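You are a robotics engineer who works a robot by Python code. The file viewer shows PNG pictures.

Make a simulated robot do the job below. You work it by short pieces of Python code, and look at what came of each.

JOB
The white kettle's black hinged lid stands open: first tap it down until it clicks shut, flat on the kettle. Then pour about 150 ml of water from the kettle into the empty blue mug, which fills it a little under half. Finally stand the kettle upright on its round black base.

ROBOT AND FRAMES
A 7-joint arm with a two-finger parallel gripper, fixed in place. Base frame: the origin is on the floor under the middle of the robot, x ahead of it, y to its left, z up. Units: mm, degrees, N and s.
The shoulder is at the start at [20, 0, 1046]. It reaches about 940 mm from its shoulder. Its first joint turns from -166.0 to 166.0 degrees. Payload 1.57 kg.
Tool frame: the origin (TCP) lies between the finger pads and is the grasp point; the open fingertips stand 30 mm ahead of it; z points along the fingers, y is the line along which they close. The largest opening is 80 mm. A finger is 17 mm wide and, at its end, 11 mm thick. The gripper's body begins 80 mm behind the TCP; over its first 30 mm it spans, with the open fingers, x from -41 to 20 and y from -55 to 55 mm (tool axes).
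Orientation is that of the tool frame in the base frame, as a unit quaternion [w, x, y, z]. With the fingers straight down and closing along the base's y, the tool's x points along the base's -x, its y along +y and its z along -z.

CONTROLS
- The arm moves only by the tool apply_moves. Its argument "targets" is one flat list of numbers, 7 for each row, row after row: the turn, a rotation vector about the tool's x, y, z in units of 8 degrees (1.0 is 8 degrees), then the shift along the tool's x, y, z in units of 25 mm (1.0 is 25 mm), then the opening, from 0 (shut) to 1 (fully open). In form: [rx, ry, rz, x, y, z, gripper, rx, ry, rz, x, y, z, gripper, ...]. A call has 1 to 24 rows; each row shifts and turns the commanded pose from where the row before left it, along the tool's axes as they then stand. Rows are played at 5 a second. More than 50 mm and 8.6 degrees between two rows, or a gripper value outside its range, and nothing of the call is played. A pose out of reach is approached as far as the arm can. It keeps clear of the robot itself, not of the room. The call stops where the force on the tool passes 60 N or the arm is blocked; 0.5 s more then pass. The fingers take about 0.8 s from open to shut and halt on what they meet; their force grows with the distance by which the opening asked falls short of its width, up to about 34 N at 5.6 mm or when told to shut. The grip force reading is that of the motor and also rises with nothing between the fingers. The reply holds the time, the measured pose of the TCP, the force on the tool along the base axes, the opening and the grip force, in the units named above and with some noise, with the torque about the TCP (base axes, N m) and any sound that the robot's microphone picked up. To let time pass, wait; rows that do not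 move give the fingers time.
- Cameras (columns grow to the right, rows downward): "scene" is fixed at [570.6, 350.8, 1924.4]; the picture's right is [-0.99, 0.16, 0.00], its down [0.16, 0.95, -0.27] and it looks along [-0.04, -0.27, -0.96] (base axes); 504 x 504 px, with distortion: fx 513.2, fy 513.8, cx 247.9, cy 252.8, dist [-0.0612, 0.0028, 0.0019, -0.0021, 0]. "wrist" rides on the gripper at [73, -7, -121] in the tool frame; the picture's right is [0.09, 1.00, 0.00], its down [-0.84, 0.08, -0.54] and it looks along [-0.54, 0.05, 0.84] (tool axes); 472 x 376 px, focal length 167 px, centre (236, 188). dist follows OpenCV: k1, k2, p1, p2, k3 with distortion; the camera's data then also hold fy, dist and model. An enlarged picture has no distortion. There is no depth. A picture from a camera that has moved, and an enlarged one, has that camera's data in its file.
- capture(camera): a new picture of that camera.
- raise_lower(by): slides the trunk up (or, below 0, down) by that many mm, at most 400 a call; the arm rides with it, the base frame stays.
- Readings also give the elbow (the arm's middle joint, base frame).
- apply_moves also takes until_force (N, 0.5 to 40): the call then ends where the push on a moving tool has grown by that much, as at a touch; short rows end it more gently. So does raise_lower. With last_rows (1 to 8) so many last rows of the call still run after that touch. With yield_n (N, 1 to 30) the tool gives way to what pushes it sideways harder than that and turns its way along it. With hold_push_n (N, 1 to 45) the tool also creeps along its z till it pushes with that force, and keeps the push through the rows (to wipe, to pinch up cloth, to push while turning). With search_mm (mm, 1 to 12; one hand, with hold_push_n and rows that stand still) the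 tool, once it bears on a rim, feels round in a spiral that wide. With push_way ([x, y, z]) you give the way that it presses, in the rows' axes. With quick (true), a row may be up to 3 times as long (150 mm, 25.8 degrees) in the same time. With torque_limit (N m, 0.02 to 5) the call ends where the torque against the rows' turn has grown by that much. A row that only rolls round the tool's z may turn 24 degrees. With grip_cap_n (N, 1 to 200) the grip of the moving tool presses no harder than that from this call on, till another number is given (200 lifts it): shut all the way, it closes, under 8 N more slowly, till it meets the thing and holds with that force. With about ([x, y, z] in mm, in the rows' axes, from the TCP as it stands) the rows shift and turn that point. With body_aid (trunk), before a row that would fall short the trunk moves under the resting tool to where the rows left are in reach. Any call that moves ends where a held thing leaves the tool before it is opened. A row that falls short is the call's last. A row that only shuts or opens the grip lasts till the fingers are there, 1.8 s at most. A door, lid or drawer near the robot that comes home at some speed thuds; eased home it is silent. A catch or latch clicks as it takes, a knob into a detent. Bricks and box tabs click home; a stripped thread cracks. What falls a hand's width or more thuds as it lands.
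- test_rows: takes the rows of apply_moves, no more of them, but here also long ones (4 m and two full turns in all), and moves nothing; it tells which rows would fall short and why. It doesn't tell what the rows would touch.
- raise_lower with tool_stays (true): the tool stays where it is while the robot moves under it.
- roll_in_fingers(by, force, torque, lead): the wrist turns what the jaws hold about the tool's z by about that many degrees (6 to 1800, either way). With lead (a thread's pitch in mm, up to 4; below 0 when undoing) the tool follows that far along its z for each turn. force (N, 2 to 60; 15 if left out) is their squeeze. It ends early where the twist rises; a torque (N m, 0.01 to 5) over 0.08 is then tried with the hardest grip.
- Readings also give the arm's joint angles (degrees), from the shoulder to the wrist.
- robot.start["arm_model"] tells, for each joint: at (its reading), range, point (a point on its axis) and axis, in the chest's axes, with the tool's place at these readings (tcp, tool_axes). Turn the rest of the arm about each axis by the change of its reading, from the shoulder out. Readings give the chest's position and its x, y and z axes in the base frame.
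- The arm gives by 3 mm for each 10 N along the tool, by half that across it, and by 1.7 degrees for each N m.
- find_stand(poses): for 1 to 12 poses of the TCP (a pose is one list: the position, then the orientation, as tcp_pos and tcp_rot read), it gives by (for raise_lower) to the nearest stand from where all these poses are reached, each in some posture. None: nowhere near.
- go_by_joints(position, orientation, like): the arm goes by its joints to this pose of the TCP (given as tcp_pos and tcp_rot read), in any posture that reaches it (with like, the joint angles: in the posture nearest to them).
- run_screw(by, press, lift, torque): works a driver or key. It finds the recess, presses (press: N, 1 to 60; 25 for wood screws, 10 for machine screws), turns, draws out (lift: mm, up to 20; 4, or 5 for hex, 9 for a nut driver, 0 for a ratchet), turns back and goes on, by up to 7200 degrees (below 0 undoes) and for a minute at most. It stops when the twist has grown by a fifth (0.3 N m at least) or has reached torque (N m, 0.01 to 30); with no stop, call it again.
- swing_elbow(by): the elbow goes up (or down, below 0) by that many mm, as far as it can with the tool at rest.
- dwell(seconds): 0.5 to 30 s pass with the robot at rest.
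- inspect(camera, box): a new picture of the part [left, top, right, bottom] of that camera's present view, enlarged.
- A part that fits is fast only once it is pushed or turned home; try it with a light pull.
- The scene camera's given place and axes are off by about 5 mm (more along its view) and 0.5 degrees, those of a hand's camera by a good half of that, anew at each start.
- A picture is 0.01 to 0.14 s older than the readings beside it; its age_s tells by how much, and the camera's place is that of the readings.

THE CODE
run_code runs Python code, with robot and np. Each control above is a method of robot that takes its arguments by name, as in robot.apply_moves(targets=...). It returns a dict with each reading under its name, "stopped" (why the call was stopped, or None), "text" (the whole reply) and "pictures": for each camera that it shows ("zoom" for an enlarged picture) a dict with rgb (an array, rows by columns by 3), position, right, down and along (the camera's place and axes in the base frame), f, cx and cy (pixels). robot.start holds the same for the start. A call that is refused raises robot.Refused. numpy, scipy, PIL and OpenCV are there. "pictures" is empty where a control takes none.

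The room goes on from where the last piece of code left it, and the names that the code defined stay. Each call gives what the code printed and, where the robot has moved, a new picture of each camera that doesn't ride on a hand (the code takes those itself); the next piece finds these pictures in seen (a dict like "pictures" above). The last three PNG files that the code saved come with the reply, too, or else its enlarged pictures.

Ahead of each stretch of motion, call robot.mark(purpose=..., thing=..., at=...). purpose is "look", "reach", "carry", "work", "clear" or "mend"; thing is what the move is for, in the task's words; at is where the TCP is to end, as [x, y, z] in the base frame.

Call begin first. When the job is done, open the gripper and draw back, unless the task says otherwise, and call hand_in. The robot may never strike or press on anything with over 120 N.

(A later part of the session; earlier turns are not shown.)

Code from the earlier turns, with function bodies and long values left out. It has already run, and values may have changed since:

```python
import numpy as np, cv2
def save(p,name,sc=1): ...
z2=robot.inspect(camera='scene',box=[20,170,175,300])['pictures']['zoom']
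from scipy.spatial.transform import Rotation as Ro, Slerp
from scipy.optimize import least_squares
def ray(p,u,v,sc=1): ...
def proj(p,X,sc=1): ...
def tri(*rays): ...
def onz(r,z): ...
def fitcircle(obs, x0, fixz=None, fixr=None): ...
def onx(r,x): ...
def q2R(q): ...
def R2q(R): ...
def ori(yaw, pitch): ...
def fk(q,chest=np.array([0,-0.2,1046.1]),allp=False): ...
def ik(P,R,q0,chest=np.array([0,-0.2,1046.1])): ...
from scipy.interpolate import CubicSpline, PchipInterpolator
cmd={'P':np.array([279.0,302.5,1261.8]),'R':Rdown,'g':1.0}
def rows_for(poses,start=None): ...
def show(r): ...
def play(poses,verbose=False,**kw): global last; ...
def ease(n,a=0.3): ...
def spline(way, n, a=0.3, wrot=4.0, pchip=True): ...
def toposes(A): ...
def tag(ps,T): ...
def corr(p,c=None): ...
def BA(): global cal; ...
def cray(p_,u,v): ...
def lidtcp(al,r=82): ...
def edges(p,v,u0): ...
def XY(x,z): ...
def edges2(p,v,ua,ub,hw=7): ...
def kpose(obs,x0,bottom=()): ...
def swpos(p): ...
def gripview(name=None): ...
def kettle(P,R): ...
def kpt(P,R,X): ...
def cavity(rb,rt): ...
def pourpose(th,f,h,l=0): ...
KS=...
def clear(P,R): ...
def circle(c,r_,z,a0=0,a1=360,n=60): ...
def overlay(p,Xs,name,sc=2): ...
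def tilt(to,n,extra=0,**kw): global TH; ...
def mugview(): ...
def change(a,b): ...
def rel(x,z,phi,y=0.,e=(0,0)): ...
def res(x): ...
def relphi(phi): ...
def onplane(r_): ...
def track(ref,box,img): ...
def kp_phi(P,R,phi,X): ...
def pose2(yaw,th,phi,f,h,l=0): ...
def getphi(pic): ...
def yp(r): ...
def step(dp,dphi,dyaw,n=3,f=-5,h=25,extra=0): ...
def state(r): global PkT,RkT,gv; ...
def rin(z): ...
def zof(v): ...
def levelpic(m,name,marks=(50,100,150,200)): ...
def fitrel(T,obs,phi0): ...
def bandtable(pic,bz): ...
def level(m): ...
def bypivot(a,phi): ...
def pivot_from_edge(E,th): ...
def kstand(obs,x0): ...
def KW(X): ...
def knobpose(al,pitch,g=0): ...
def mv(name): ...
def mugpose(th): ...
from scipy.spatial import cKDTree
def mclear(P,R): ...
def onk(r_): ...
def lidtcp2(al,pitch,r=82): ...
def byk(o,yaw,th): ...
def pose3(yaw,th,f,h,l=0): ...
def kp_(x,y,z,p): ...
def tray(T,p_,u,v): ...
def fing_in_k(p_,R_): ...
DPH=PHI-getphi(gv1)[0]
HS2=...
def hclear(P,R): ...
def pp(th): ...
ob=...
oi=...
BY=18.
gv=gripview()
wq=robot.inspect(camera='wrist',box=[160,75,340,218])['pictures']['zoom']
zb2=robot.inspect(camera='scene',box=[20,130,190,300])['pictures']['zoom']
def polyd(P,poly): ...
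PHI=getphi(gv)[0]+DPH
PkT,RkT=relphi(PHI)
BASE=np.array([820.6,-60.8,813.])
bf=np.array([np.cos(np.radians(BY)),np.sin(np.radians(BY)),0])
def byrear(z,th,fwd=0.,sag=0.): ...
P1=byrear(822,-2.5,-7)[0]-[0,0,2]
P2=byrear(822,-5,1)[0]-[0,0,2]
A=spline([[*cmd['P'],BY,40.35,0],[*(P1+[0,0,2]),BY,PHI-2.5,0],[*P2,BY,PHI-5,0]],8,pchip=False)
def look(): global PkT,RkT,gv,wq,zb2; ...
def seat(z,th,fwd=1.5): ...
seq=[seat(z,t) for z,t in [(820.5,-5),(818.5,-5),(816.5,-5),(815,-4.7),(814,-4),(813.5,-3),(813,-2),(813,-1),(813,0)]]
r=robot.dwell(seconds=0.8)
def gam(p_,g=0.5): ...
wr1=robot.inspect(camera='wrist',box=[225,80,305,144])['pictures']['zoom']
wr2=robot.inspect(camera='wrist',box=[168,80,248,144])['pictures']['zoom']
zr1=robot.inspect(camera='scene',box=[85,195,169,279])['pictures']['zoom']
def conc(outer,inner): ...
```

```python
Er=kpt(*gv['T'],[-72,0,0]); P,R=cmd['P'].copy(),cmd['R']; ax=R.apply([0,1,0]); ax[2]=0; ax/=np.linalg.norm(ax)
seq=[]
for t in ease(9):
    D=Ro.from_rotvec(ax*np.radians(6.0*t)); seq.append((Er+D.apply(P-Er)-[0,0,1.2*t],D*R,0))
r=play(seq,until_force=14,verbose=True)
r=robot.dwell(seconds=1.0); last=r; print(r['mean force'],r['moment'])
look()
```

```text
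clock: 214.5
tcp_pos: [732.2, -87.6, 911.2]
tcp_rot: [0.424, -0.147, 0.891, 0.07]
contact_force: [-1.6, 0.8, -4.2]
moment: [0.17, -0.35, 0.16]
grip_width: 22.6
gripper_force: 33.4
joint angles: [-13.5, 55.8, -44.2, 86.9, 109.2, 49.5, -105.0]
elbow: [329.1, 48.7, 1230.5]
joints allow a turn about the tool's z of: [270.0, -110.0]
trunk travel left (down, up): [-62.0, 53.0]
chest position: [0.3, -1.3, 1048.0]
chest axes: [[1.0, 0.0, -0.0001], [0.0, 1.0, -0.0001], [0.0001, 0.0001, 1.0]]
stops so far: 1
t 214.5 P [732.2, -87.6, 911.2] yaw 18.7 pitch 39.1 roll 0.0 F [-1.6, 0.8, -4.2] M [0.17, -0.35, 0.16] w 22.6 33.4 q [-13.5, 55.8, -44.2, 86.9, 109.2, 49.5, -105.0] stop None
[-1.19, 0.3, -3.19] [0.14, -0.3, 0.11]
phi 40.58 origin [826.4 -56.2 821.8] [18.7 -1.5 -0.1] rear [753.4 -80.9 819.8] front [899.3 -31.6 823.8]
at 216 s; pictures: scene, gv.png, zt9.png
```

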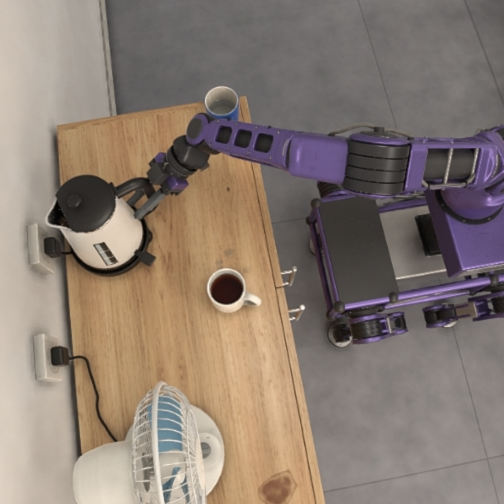

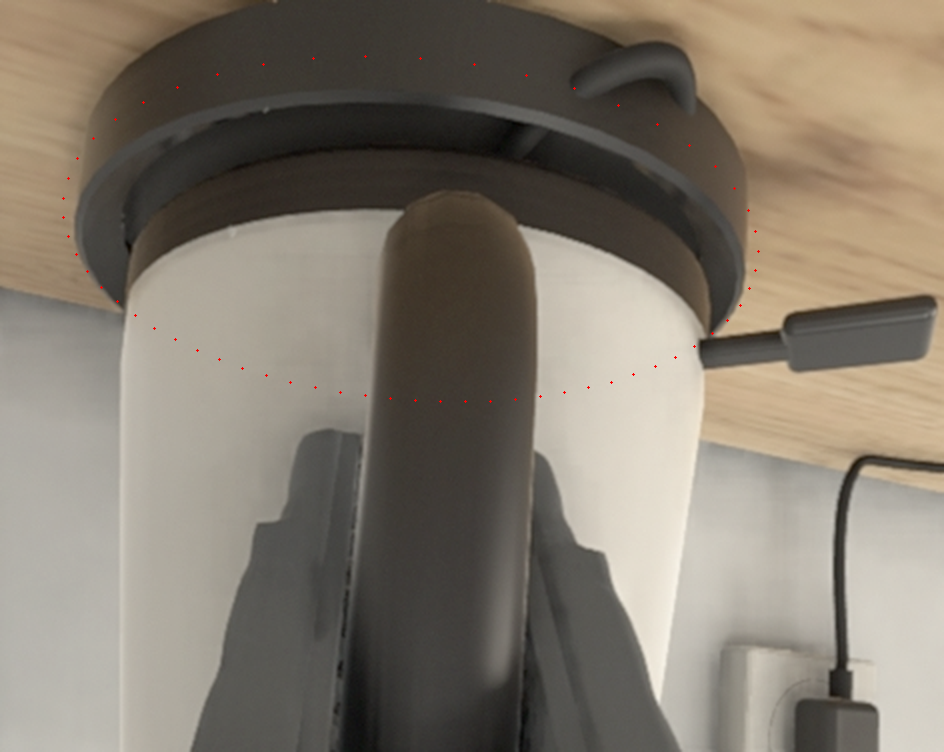

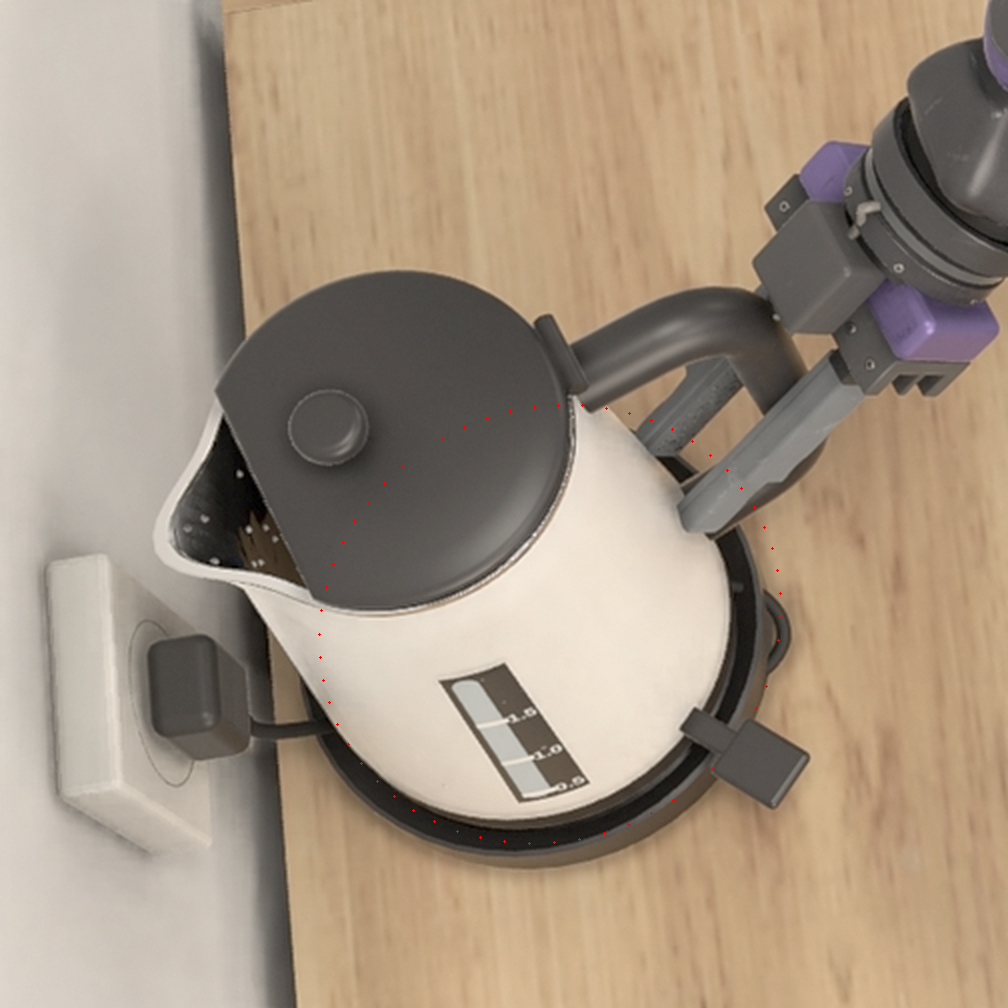

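```python
print('base now',fitcircle([cray(wq,u,v) for u,v in [(75,228),(100,176),(170,127),(270,97),(370,89),(480,99),(580,127),(670,178),(730,240),(744,285)]]+[cray(zb2,u,v) for u,v in [(303,680),(330,762),(390,818),(470,848),(550,851),(630,831),(705,785)]],[827,-57,820,89.5],fixz=820.3,fixr=89.7))
PHI=40.0; PkT,RkT=relphi(PHI); SY=-15.; KS3=np.array([700,-258,796.5])
def wk_(o,yaw,th=0): return [*(byk(o,yaw,th)[0]-[0,0,2]),yaw,th+PHI,0]
yw,pt=18.6,40.6
way=[[*cmd['P'],yw,pt,0],wk_([820,-60,852],18),wk_([775,-150,868],3),wk_([708,-248,842],-13),wk_(KS3+[0,0,9],SY)]
A=spline(way,18,a=0.35,pchip=True); seq=toposes(A)
print(np.array([clear(P,R) for P,R,_ in seq]).min(0),min(hclear(P,R) for P,R,_ in seq))
more=[(np.array([570,-225,990.]),ori(SY,48),0.6),(np.array([600,-110,1000.]),ori(0,55),0.6),(np.array([800,-58,900.]),ori(5,58),0.4),(np.array([805,-58,845.]),ori(5,58),0.4),(np.array([785,40,835.]),ori(5,58),0.4)]
print(robot.test_rows(targets=rows_for(seq+more))['text'])
```

```text
base now (array([828.5, -56.9, 820.3,  89.7]), np.float64(1.55))
[128.  63.  42.   6.] 42
every row is in reach
at 216 s; pictures: scene
```

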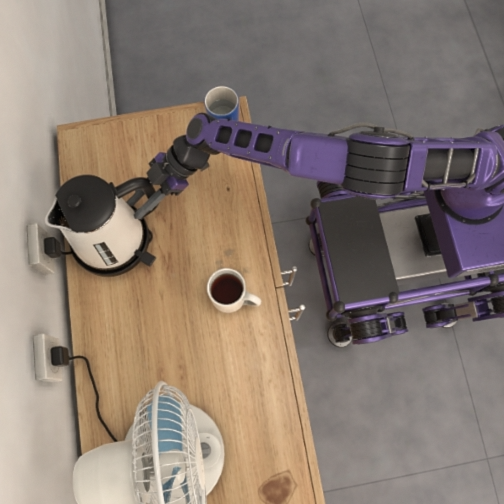

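```python
robot.mark(purpose='mend',thing="stand the white kettle aside, to clear the lead off its base",at=[float(v) for v in byk(KS3,SY,0)[0].round(0)])
r=play(seq)
gv=gripview(); PHI=getphi(gv)[0]+DPH; PkT,RkT=relphi(PHI); o_,Rr=kettle(*gv['T']); eul=Rr.as_euler('ZYX',degrees=True); print(PHI,o_,eul)
if not r['stopped']:
    P,R=cmd['P'].copy(),cmd['R']; ax=R.apply([0,1,0]); dz=o_[2]-796+4; n=int(np.ceil(dz/1.8)); dp=np.clip(1.2-eul[1],-1,3)
    r=play([(P-[0,0,dz*k/n],Ro.from_rotvec(ax*np.radians(dp*k/n))*R,0) for k in range(1,n+1)],until_force=11,verbose=True)
    gv=gripview('gv.png'); o_,Rr=kettle(*gv['T']); print(o_,Rr.as_euler('ZYX',degrees=True))
BASE=np.array([828.5,-56.9,813.])
zc1=robot.inspect(camera='scene',box=[25,170,175,320])['pictures']['zoom']
def bright(p_,g=0.6):
    q=dict(p_); q['rgb']=np.clip(255*(p_['rgb']/255.)**g,0,255).astype(np.uint8); return q
overlay(bright(zc1),[(circle(BASE,89.7,820.3),(255,0,0))],'zc1.png')
zk=robot.inspect(camera='scene',box=[90,30,260,200])['pictures']['zoom']; save(zk,'zt9.png',2)
```

```text
t 219.6 P [606.3, -232.0, 895.8] yaw -14.9 pitch 40.6 roll -0.5 F [0.4, 0.0, -12.1] M [0.28, 0.99, -0.01] w 22.6 34.1 q [-17.2, 51.0, -53.8, 111.3, 128.9, 39.2, -109.1] stop None
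39.82870659119677 [ 698.27052486 -257.59022353  802.71744136] [-14.90209666   0.75127571  -0.48521992]
clock: 221.8
tcp_pos: [605.2, -232.1, 889.1]
tcp_rot: [0.42, 0.12, 0.898, -0.058]
contact_force: [0.4, -0.3, -4.1]
moment: [0.31, 0.57, 0.0]
grip_width: 22.6
gripper_force: 33.6
joint angles: [-17.3, 52.4, -53.8, 111.6, 132.0, 40.2, -110.5]
elbow: [312.4, 60.2, 1249.2]
joints allow a turn about the tool's z of: [340.0, -120.0]
trunk travel left (down, up): [-62.0, 53.0]
chest position: [0.5, -1.4, 1047.9]
chest axes: [[1.0, 0.0, -0.0004], [0.0, 1.0, 0.0002], [0.0004, -0.0002, 1.0]]
stops so far: 1
stopped in row 6: the force on the tool changed by as much as was asked; the commanded pose now lies on the row's line, as far along as the tool got
t 221.8 P [605.2, -232.1, 889.1] yaw -15.3 pitch 39.8 roll -0.2 F [0.4, -0.3, -4.1] M [0.31, 0.57, 0.0] w 22.6 33.6 q [-17.3, 52.4, -53.8, 111.6, 132.0, 40.2, -110.5] stop stopped in row 6: the force on the tool changed by as much as was asked; the commanded pose now lies on the row's line, as far along as the tool got
[ 698.25624684 -258.21156601  797.24946515] [-1.53130227e+01  1.38169489e-02 -1.92863009e-01]
at 222 s; pictures: scene, gv.png, zc1.png, zt9.png
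```

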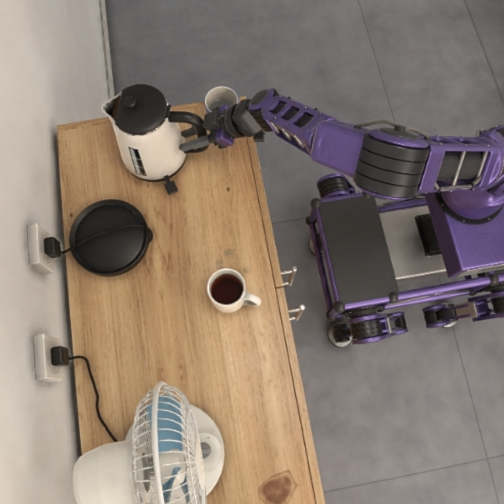

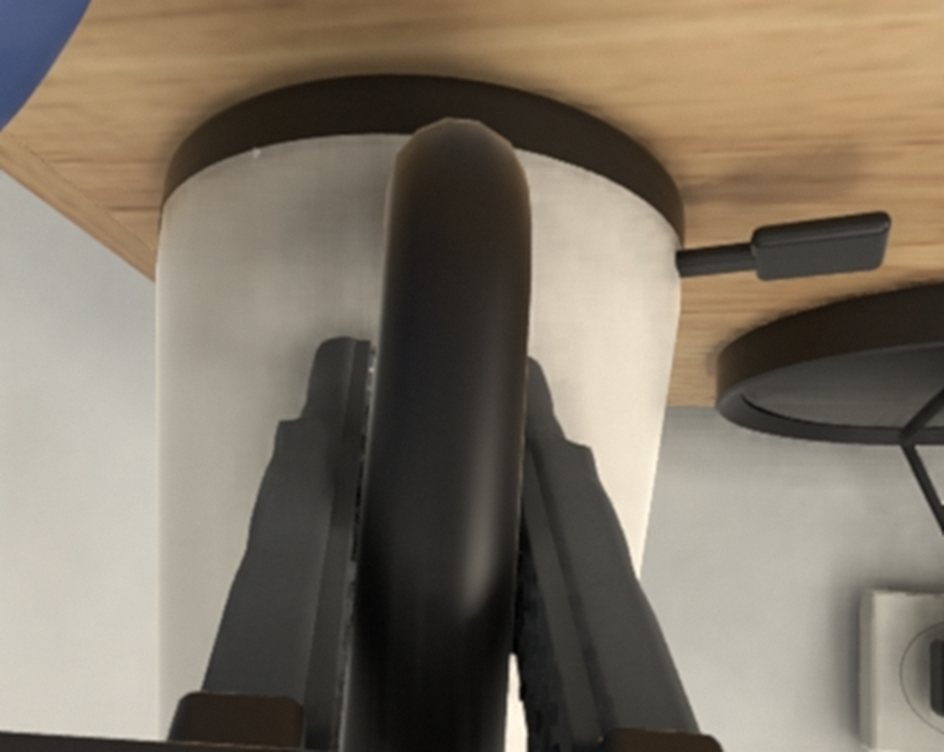

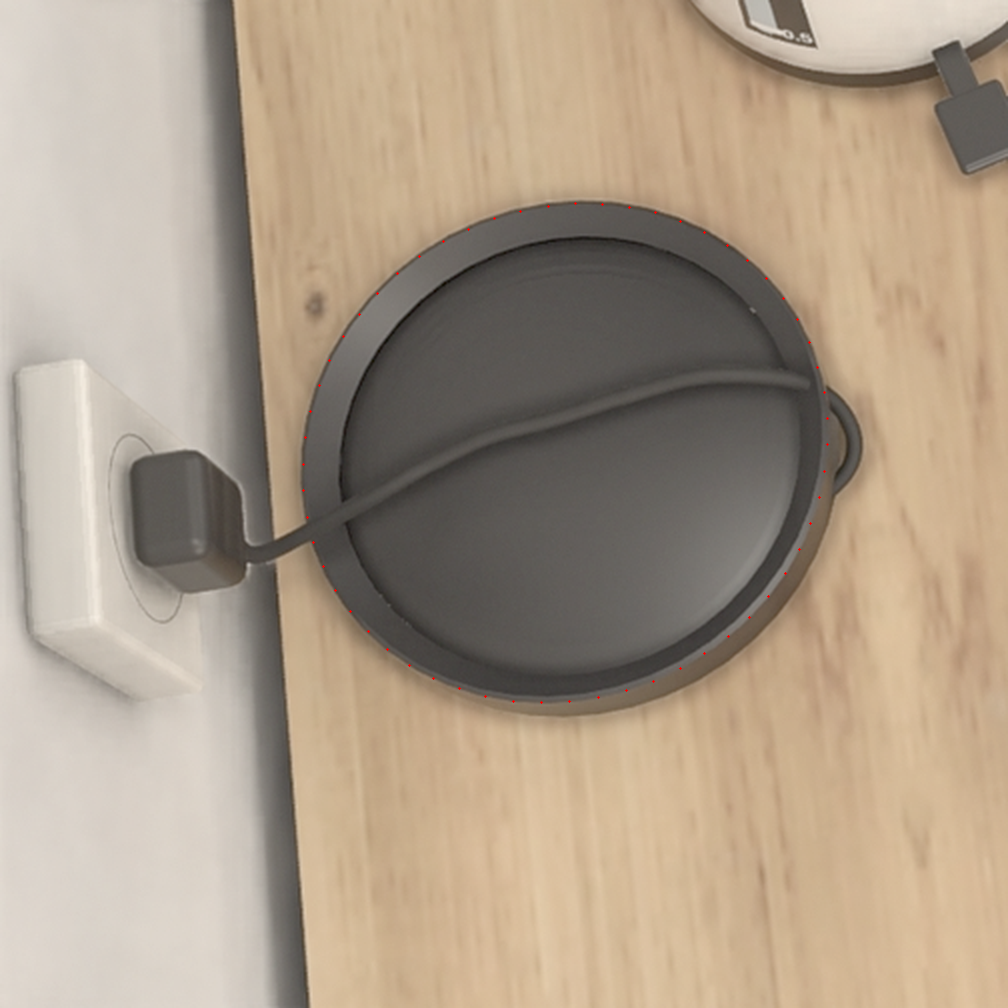

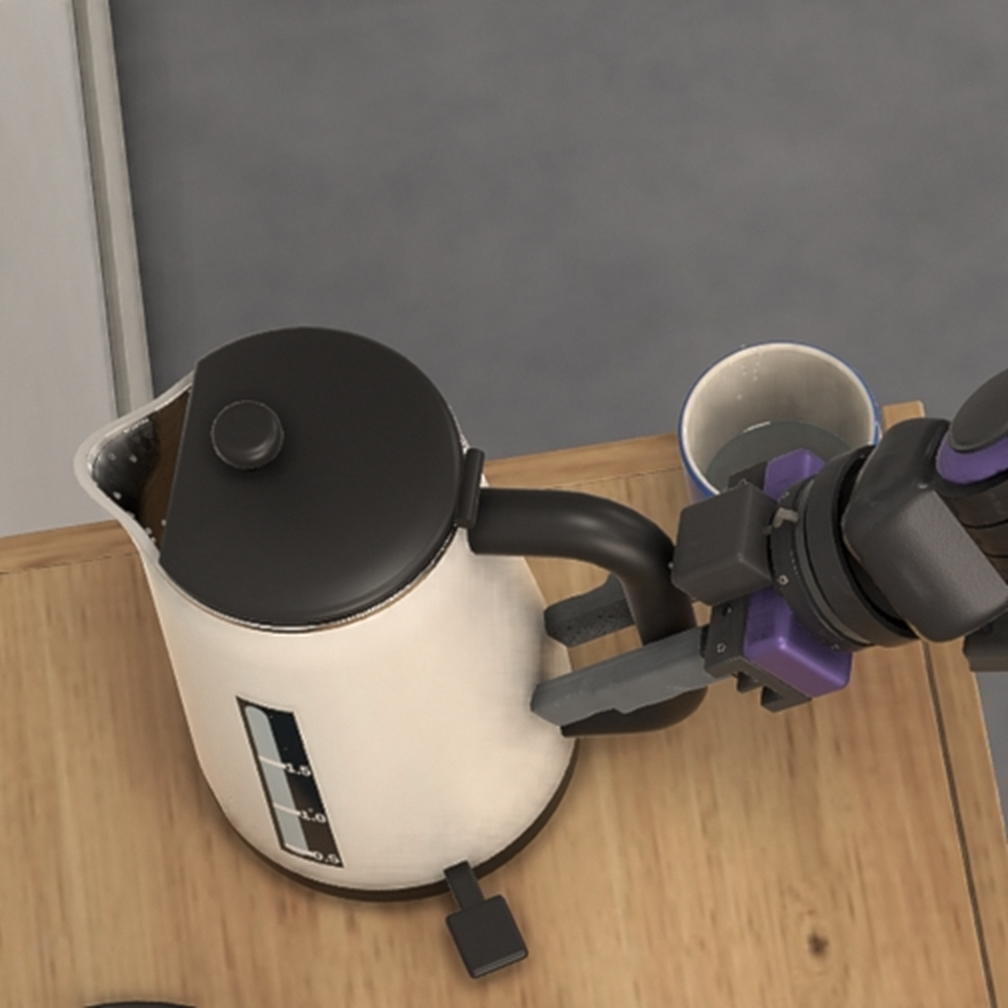

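```python
wc1=robot.inspect(camera='wrist',box=[290,125,440,245])['pictures']['zoom']; tag([wc1],gv['T'])
overlay(bright(wc1),[(circle(BASE,89.7,820.3),(255,0,0))],'wc1.png')
w20=robot.capture(camera='wrist')['pictures']['wrist']; save(w20,'w10.png',2)
```

```text
at 222 s; pictures: wc1.png, w10.png
```

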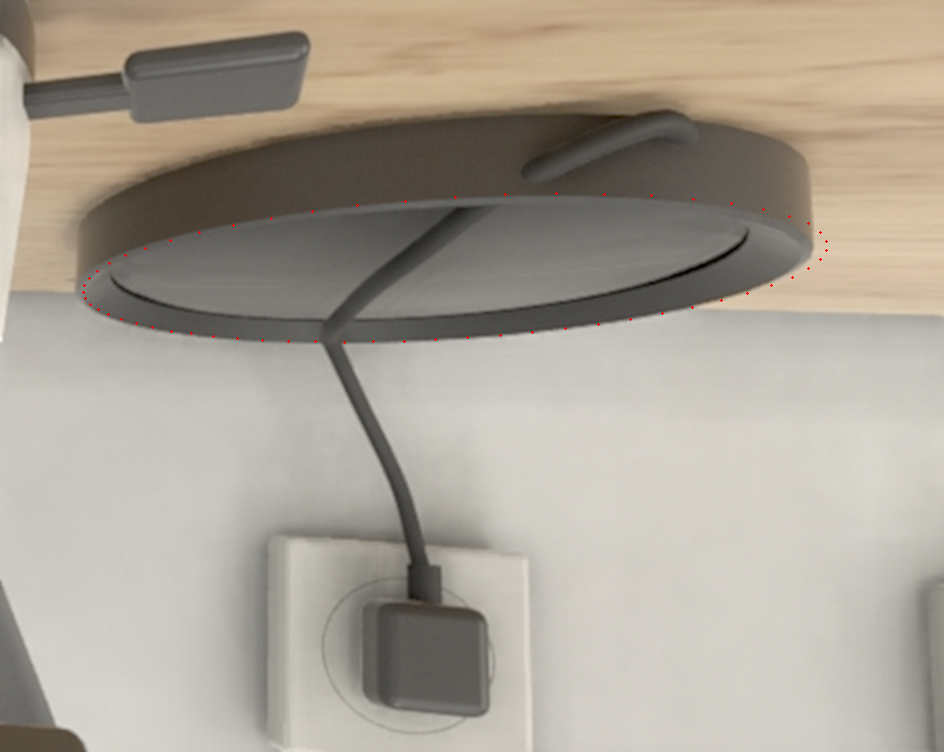

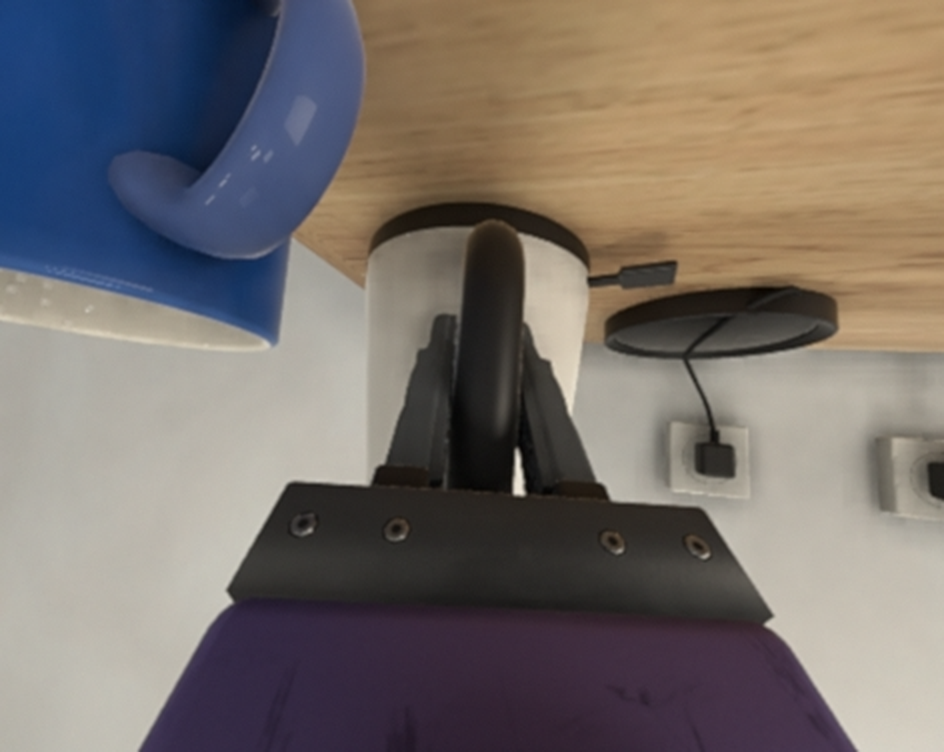

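```python
pl=[(480,203),(450,226),(420,250),(385,278),(350,307),(330,330),(337,352),(365,415),(393,470),(410,520),(423,565)]; q=corr(wc1)
C=[]
for u,v in [(808,383),(770,378),(730,376),(690,382),(640,394),(590,408),(540,424),(490,439),(440,464),(400,485),(350,510),(300,538),(265,554),(248,552)]:
    r_=cray(zc1,u,v); zs=np.arange(805,925,0.5); ds=[polyd(proj(q,onz(r_,z),2)[0]-[9,0],pl) for z in zs]; X=onz(r_,zs[np.argmin(ds)]); C.append(X); print(X,round(min(ds),1))
C=np.array(C)
def tri2(a,b): return tri(cray(zc1,*a),cray(wc1,b[0]+9,b[1]))
an=tri2((838,484),(688,134)); ap=tri2((854,445),(650,124)); re=tri2((830,393),(535,173)); print('anchor',an,'apex',ap,'reenter',re)
o,d=cray(wc1,423+7,565); print('outlet',[onx((o,d),x) for x in(915,920,925)])
```

```text
[744.4 -66.9 817. ] 30.4
[756.6 -69.8 820. ] 0.2
[769.5 -71.6 823.5] 0.5
[783.  -71.2 825. ] 0.7
[800.2 -69.7 825.5] 0.4
[817.5 -67.4 826. ] 0.2
[834.9 -64.6 826. ] 0.4
[852.  -61.8 827. ] 0.0
[870.1 -56.5 825. ] 0.2
[883.6 -50.6 827. ] 0.0
[896.3 -39.1 842.5] 0.1
[908.6 -26.8 858. ] 0.0
[914.4 -17.  876. ] 0.1
[913.6 -12.2 894.5] 0.0
anchor (array([740.3, -32.9, 805.7]), [0.2, 0.2]) apex (array([732.7, -45.3, 806.6]), [0.3, 0.3]) reenter (array([738.1, -63.4, 815.3]), [0.9, 0.9])
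outlet [array([915. , -10. , 903.6]), array([920. ,  -7.8, 903.5]), array([925. ,  -5.5, 903.4])]
at 222 s; pictures: none, as the robot has not moved
```

```python
P,R=cmd['P'].copy(),cmd['R']; zt_=R.apply([0,0,1]); TGK=(P.copy(),R)
CP=np.array([817,-67.5,826.]); RC=ori(9,58); zc_=RC.apply([0,0,1])
tipP=CP+[0,0,-5.5]+3.5*np.array([1,0.15,0]); PC=tipP-30*zc_; print(PC)
way=[[*P,-15.3,39.8,0.55],[*(P-55*zt_+[0,0,5]),-15,41,0.55],[*(P-100*zt_+[3,14,18]),-13,45,0.55],[560,-130,975,-4,52,0.5],[670,-85,950,5,57,0.42],[*(PC-38*zc_+[0,0,4]),9,58,0.35]]
A=spline(way,18,a=0.3,pchip=True); seq=[(P,R,0.55)]*3+toposes(A)
ks=np.array([698.3,-258.2,796.5,-15.3]); OB=KW(np.vstack([KS,np.array([[x,y,z] for x in range(-136,-60,6) for y in(-12,12) for z in range(30,195,8) if x<-110 or z>165 or z<52])])); tb=cKDTree(OB)
FS=np.vstack([HS2,[[x,y,z] for x in(-9,9) for y in(-33,-22,22,33) for z in range(-80,31,10)]])
print([int(tb.query(P_+R_.apply(FS))[0].min()) for P_,R_,_ in seq],min(hclear(P_,R_) for P_,R_,_ in seq))
t=robot.test_rows(targets=rows_for(seq+[(PC,RC,0),(PC+[-15,118,-18],RC,0)]))['text']; print(t)
if t.startswith('every'):
    robot.mark(purpose='mend',thing="the base's lead, to lay it aside",at=[float(v) for v in PC.round(0)])
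    r=play(seq); print(cmd['P'])
    T=(np.array(r['tcp_pos']),q2R(r['tcp_rot']))
    wc2=robot.inspect(camera='wrist',box=[150,85,330,228])['pictures']['zoom']; tag([wc2],T)
    overlay(bright(wc2),[(circle(BASE,89.7,820.3),(255,0,0)),(C,(0,255,0))],'wc1.png')
    zk=robot.inspect(camera='scene',box=[90,50,260,220])['pictures']['zoom']; save(zk,'zt9.png',2)
```

```text
[804.79814764 -69.4619291  845.94144288]
[2, 2, 2, 6, 9, 9, 8, 5, 12, 17, 45, 62, 72, 73, 74, 72, 67, 65, 65, 64, 64] 36
every row is in reach
t 227.7 P [786.4, -71.4, 878.3] yaw 9.2 pitch 58.8 roll -0.1 F [-0.2, 0.4, 0.5] M [-0.01, 0.02, 0.0] w 27.8 0.0 q [-13.0, 68.5, -48.9, 57.0, 72.5, 49.0, -50.7] stop None
[784.90913465 -72.61203929 882.16727054]
at 228 s; pictures: scene, wc1.png, zt9.png
```

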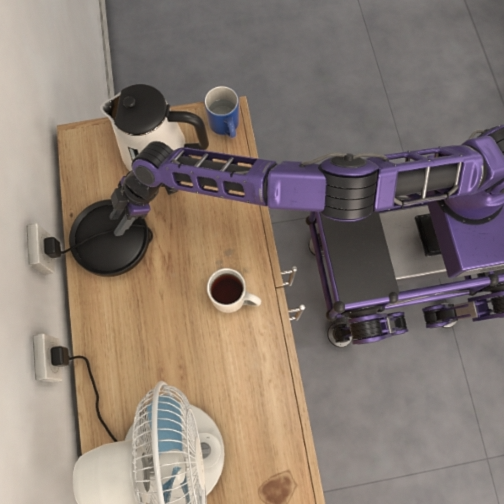

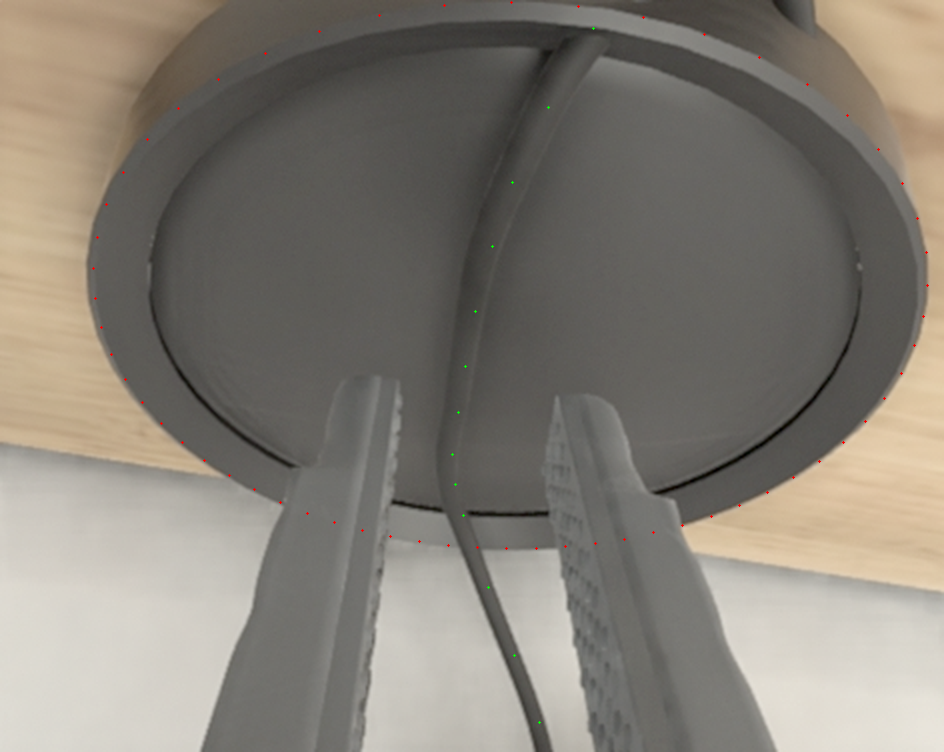

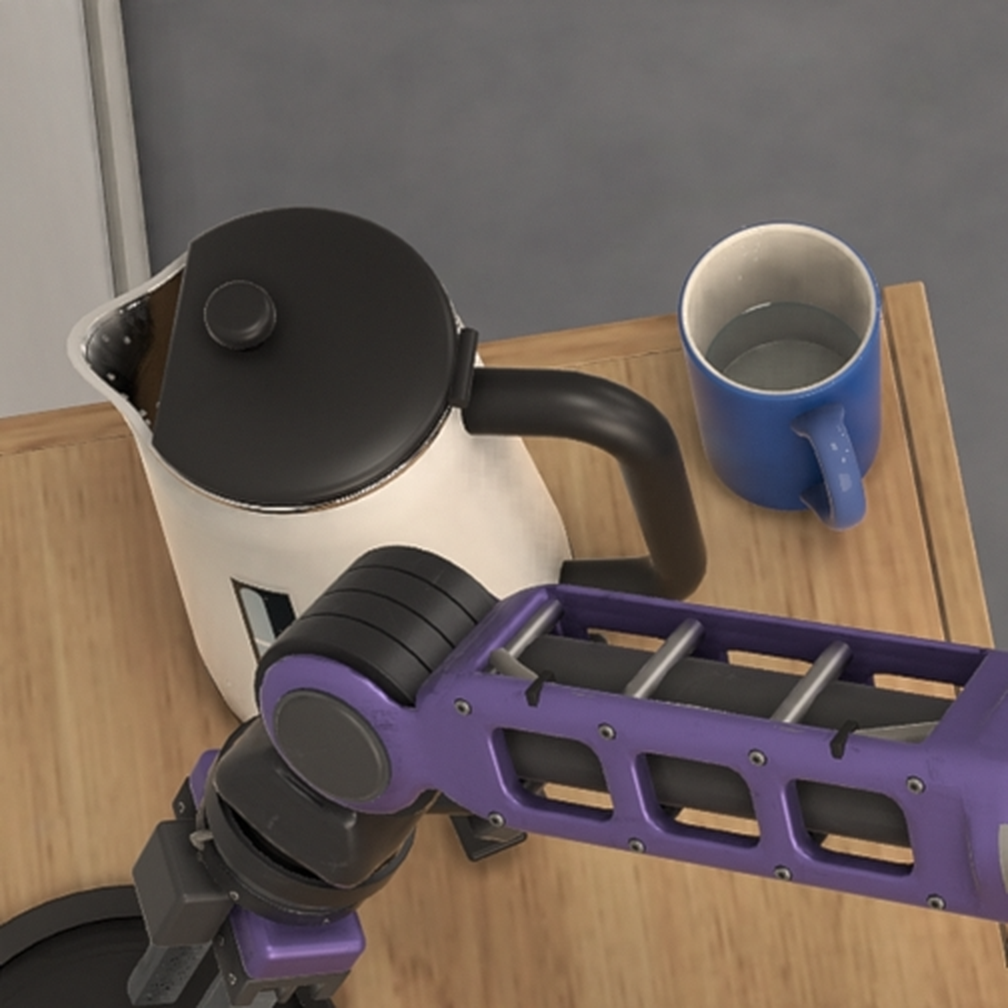

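```python
cmd.update(P=np.array(last['tcp_pos']),R=ori(9.2,58.8))
PC=PC+[0,-0.8,0]
A=spline([[*cmd['P'],9.2,58.8,0.35],[*PC,9,58,0.25]],5)
r=play(toposes(A)+[(PC,RC,0)]*2,grip_cap_n=12)
def cordlook():
    global wc2,zc2
    T=(np.array(last['tcp_pos']),q2R(last['tcp_rot']))
    wc2=robot.inspect(camera='wrist',box=[90,70,330,261])['pictures']['zoom']; tag([wc2],T)
    overlay(bright(wc2),[(circle(BASE,89.7,820.3),(255,0,0))],'wc1.png')
    zc2=robot.inspect(camera='scene',box=[25,170,175,320])['pictures']['zoom']; overlay(bright(zc2),[(circle(BASE,89.7,820.3),(255,0,0))],'zc1.png')
if 1.0<r['grip_width']<10:
    Pm=PC+[-8,65,12]
    robot.mark(purpose='mend',thing="lay the base's lead aside, outside its rim",at=[float(v) for v in (PC+[-15,116,-18]).round(0)])
    A=spline([[*PC,9,58,0],[*(PC+[-3,25,9]),9,58,0],[*Pm,9,58,0]],8)
    r=play(toposes(A)+[toposes(A)[-1]]*2); print(r['mean force'])
cordlook()
```

```text
t 230.3 P [804.0, -71.2, 845.9] yaw 9.0 pitch 58.3 roll 0.2 F [-0.3, -0.3, 0.3] M [0.0, 0.0, 0.05] w 5.5 13.6 q [-10.2, 73.6, -47.5, 50.0, 72.6, 47.7, -48.1] stop None
t 232.4 P [796.6, -6.6, 857.7] yaw 9.0 pitch 58.4 roll 0.1 F [-1.0, -1.0, -0.9] M [0.0, 0.03, -0.01] w 5.5 13.8 q [-18.6, 70.9, -49.5, 56.4, 72.9, 45.8, -45.1] stop None
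[-0.65, -1.37, -0.54]
at 232 s; pictures: scene, wc1.png, zc1.png
```

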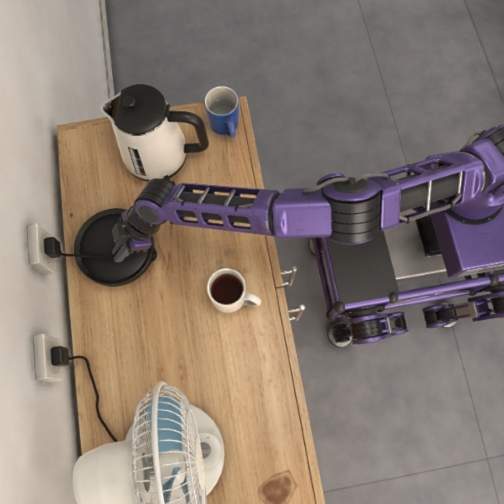

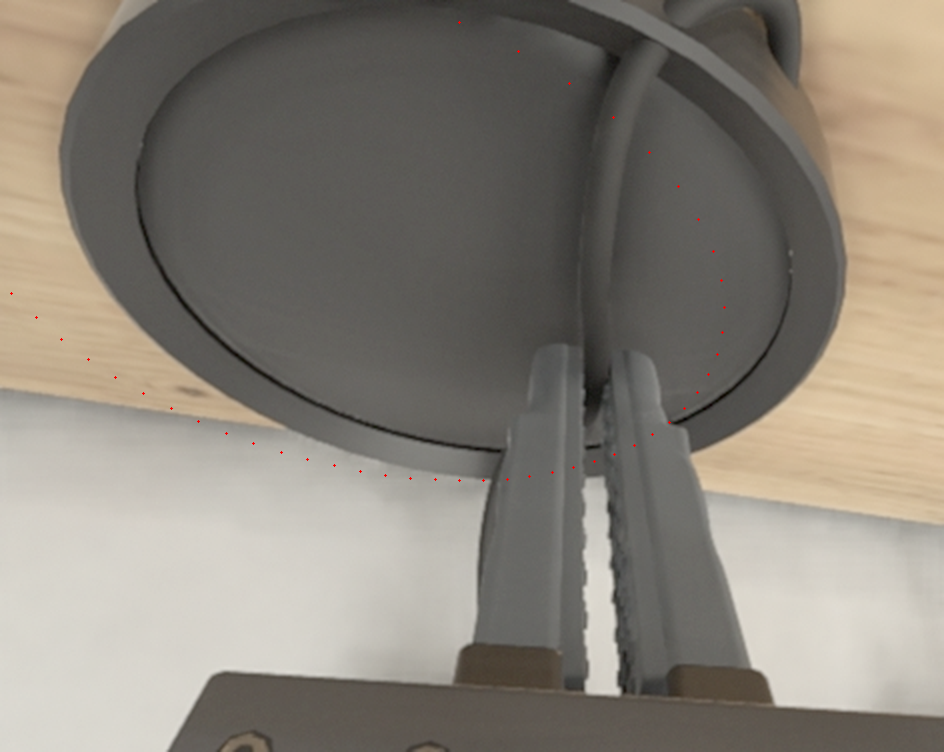

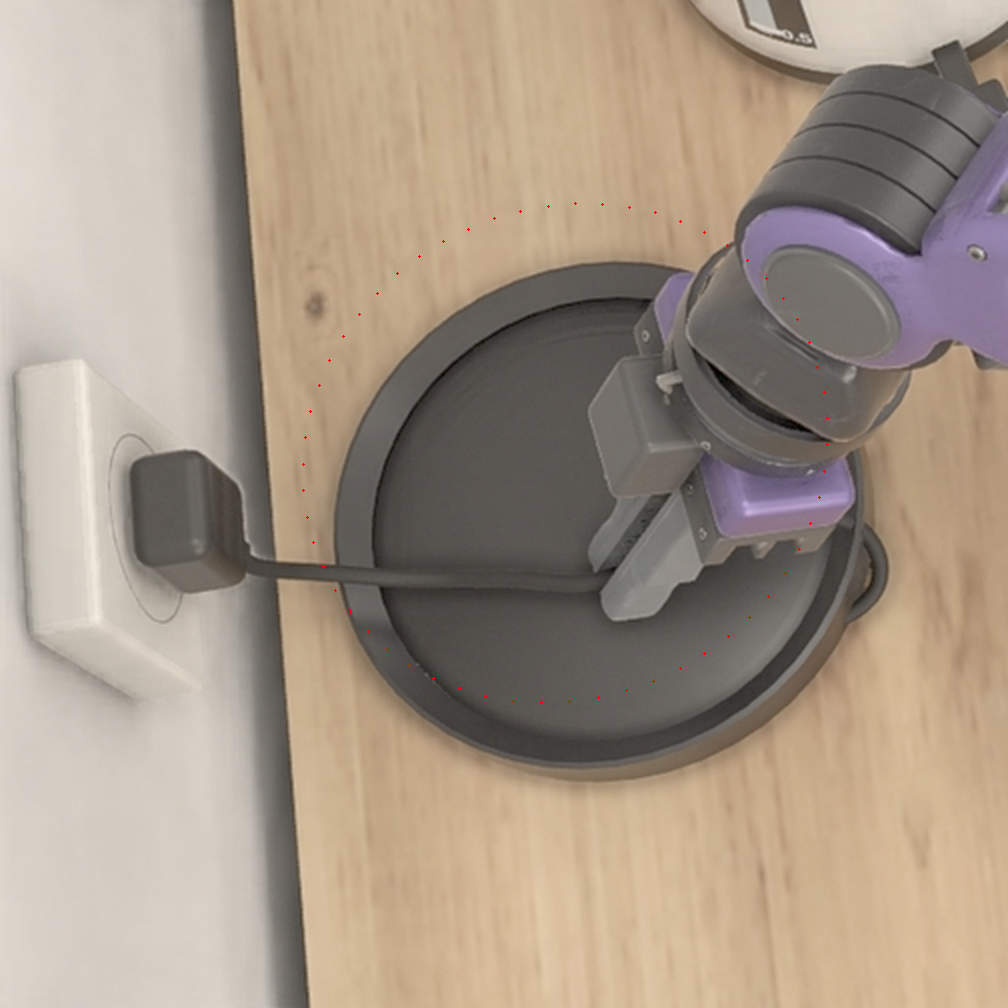

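```python
def basefit(pic,uv,c0): return fitcircle([cray(pic,u,v) for u,v in uv],[c0[0],c0[1],820,89.5],fixz=820.3,fixr=89.9)
b=basefit(zc2,[(620,262),(500,288),(400,368),(336,500),(340,580),(400,698),(500,755),(590,765),(700,742),(800,668),(855,560)],[819,-32]); print(b)
B1=b[0][:2].copy()
apx=onz(cray(zc2,878,586),806.6)[:2]-B1; print('apex az',np.degrees(np.arctan2(apx[1],apx[0])),'was',np.degrees(np.arctan2(-45.3+56.9,732.7-828.5)))
an1=onz(cray(zc2,851,615),805.7)[:2]-B1; an0=onz(cray(z2,893,520),805.7)[:2]-[809.8,-62.4]; print('anchor az',np.degrees(np.arctan2(an1[1],an1[0])),'was',np.degrees(np.arctan2(24,-88.2)),'start',np.degrees(np.arctan2(an0[1],an0[0])))
raw=np.vstack([[740.3,-32.9],[735,-35],[732.7,-45.3],[733.5,-55],[738.1,-63.4],C[:6,:2]])-[828.5,-56.9]
sraw=np.r_[0,np.cumsum(np.linalg.norm(np.diff(raw,axis=0),axis=1))]; ss=np.linspace(0,sraw[-1],25); N0=CubicSpline(sraw,raw)(ss)
d0=np.diff(N0,axis=0); l0=np.linalg.norm(d0,axis=1); a0=np.unwrap(np.arctan2(d0[:,1],d0[:,0])); print('len',l0.sum())
def shape(k):
    a=a0+np.cumsum(k); return np.vstack([N0[0],N0[0]+np.cumsum(l0[:,None]*np.c_[np.cos(a),np.sin(a)],0)]),a
from scipy.optimize import minimize
def solve(cons,k0=None):
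    r=minimize(lambda k:(k**2/l0).sum()*500,np.zeros(24)+0.01 if k0 is None else k0,constraints={'type':'eq','fun':cons},method='SLSQP',options={'maxiter':300}); k=r.x; N,a=shape(k)
    Mm=k/l0; X=np.c_[-(N[-1,1]-N[:-1,1]),(N[-1,0]-N[:-1,0]),np.ones(24)]; f=np.linalg.lstsq(X,Mm,rcond=None)[0]
    return k,N,a,f[:2],f[2]+N[-1,0]*f[1]-N[-1,1]*f[0]
rot=np.arctan2(an1[1],an1[0])-np.arctan2(24,-88.2); R2=lambda t:np.array([[np.cos(t),-np.sin(t)],[np.sin(t),np.cos(t)]])
pin=CP[:2]+(np.array(last['tcp_pos'])-[804.0,-71.2,845.9])[:2]; pb=R2(-rot)@(pin-B1); print('pinch in base',pb,np.degrees(rot))
k,N,a,F,Tq=solve(lambda k:np.r_[shape(k)[0][-1]-pb,(k.sum()+rot)*50]); ref=np.hypot(np.linalg.norm(F),Tq/70); print('now F',F/ref,'T',Tq/70/ref)
sols={}
for rt in(45,65,85,100,110):
    k,N,a,F,Tq=solve(lambda k:np.r_[np.linalg.norm(shape(k)[0][-1])-rt],k); sols[rt]=(N,k.sum())
    print(rt,'tip',N[-1].round(0),'turn',np.degrees(k.sum()).round(0),'load',(np.hypot(np.linalg.norm(F),Tq/70)/ref).round(2),'radii',np.linalg.norm(N,axis=1)[8::2].round(0))
```

```text
(array([819. , -32.5, 820.3,  89.9]), np.float64(0.55))
apex az 156.2548596206223 was 173.0959174385183
anchor az 148.72280052693876 was 164.7778667737316 start 166.20802163153832
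len 116.93623072300832
pinch in base [-17.21957371  25.84581748] -16.05506624679285
now F [-0.93031906  0.32967774] T -0.16068303587720628
45 tip [-21.  40.] turn 45.0 load 0.22 radii [81. 72. 62. 54. 47. 43. 41. 42. 45.]
65 tip [-34.  56.] turn 63.0 load 0.34 radii [79. 69. 62. 55. 53. 53. 55. 59. 65.]
85 tip [-51.  68.] turn 83.0 load 0.5 radii [76. 68. 63. 60. 61. 65. 71. 77. 85.]
100 tip [-67.  74.] turn 98.0 load 0.69 radii [ 74.  68.  65.  66.  70.  76.  83.  91. 100.]
110 tip [-80.  76.] turn 109.0 load 0.88 radii [ 73.  68.  68.  70.  76.  84.  92. 101. 110.]
at 232 s; pictures: none, as the robot has not moved
```

```python
import inspect as _i
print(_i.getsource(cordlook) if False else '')
s=robot.capture(camera='scene'); w=robot.capture(camera='wrist')
print(s['text'])
save(s['pictures']['scene'],'s.png',2)
save(w['pictures']['wrist'],'w.png',2)
z=robot.inspect(camera='scene',box=[40,110,190,260])
save(z['pictures']['zoom'],'z.png',2)
print(cmd)
```

```text
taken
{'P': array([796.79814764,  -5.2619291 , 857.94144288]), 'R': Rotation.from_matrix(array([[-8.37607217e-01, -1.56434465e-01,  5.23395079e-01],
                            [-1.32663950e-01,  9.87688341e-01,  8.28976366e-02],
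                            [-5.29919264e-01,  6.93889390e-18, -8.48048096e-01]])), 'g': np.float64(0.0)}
at 232 s; pictures: s.png, w.png, z.png
```

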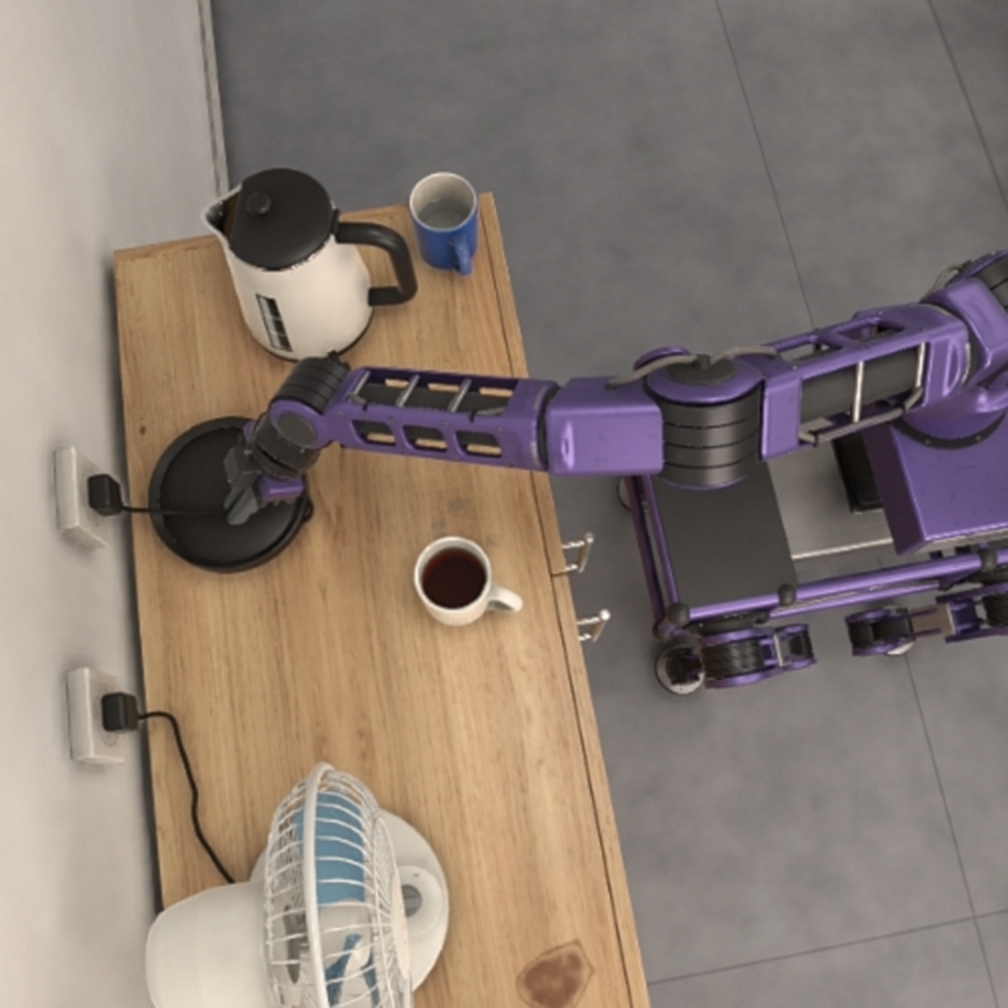

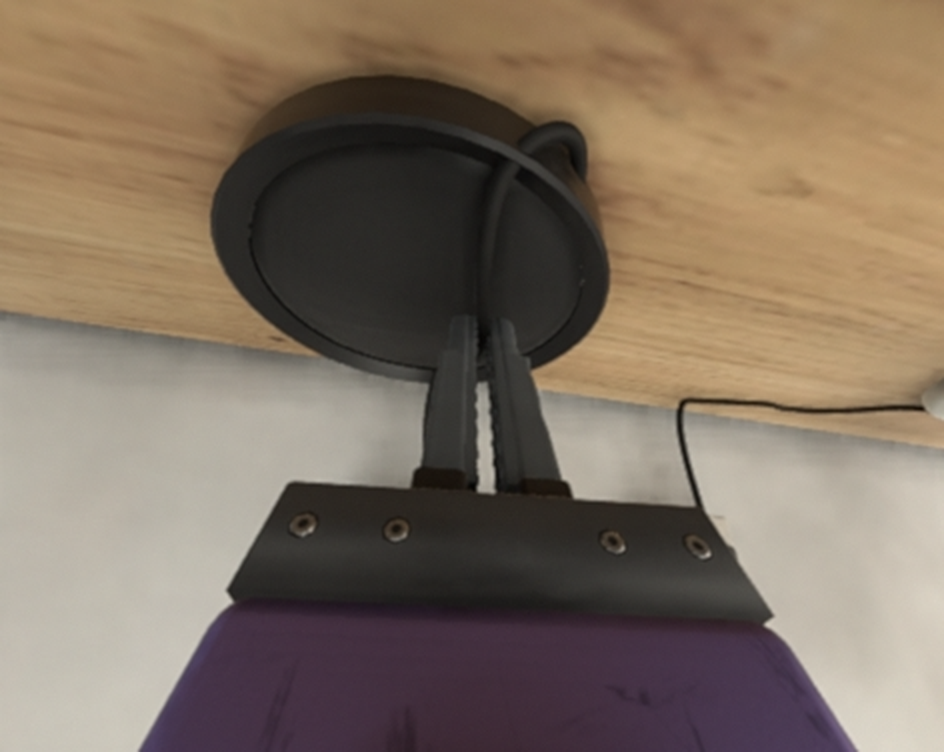

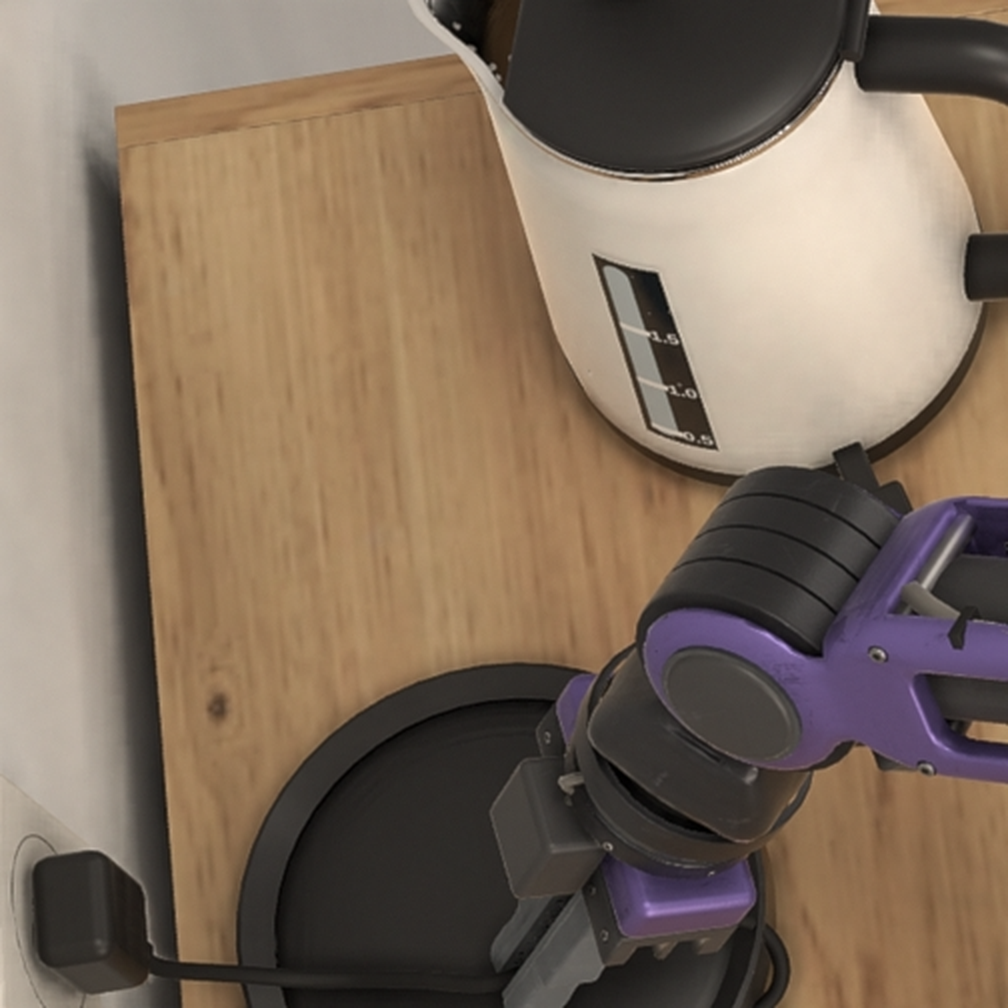

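```python
z=robot.inspect(camera='scene',box=[20,180,170,330])
from PIL import Image
def sv(pic,name,sc=2,gam=0.6):
    a=(255*(pic['rgb']/255.)**gam).astype(np.uint8)
    im=Image.fromarray(a); im=im.resize((im.width*sc,im.height*sc),Image.LANCZOS); im.save(name)
sv(z['pictures']['zoom'],'z.png')
w2=robot.inspect(camera='wrist',box=[90,20,330,210])
sv(w2['pictures']['zoom'],'w.png')
sv(robot.start['pictures']['scene'],'s0.png',2,0.8)
print(robot.start['pictures'].keys())
```

```text
dict_keys(['scene', 'wrist'])
at 232 s; pictures: z.png, w.png, s0.png
```

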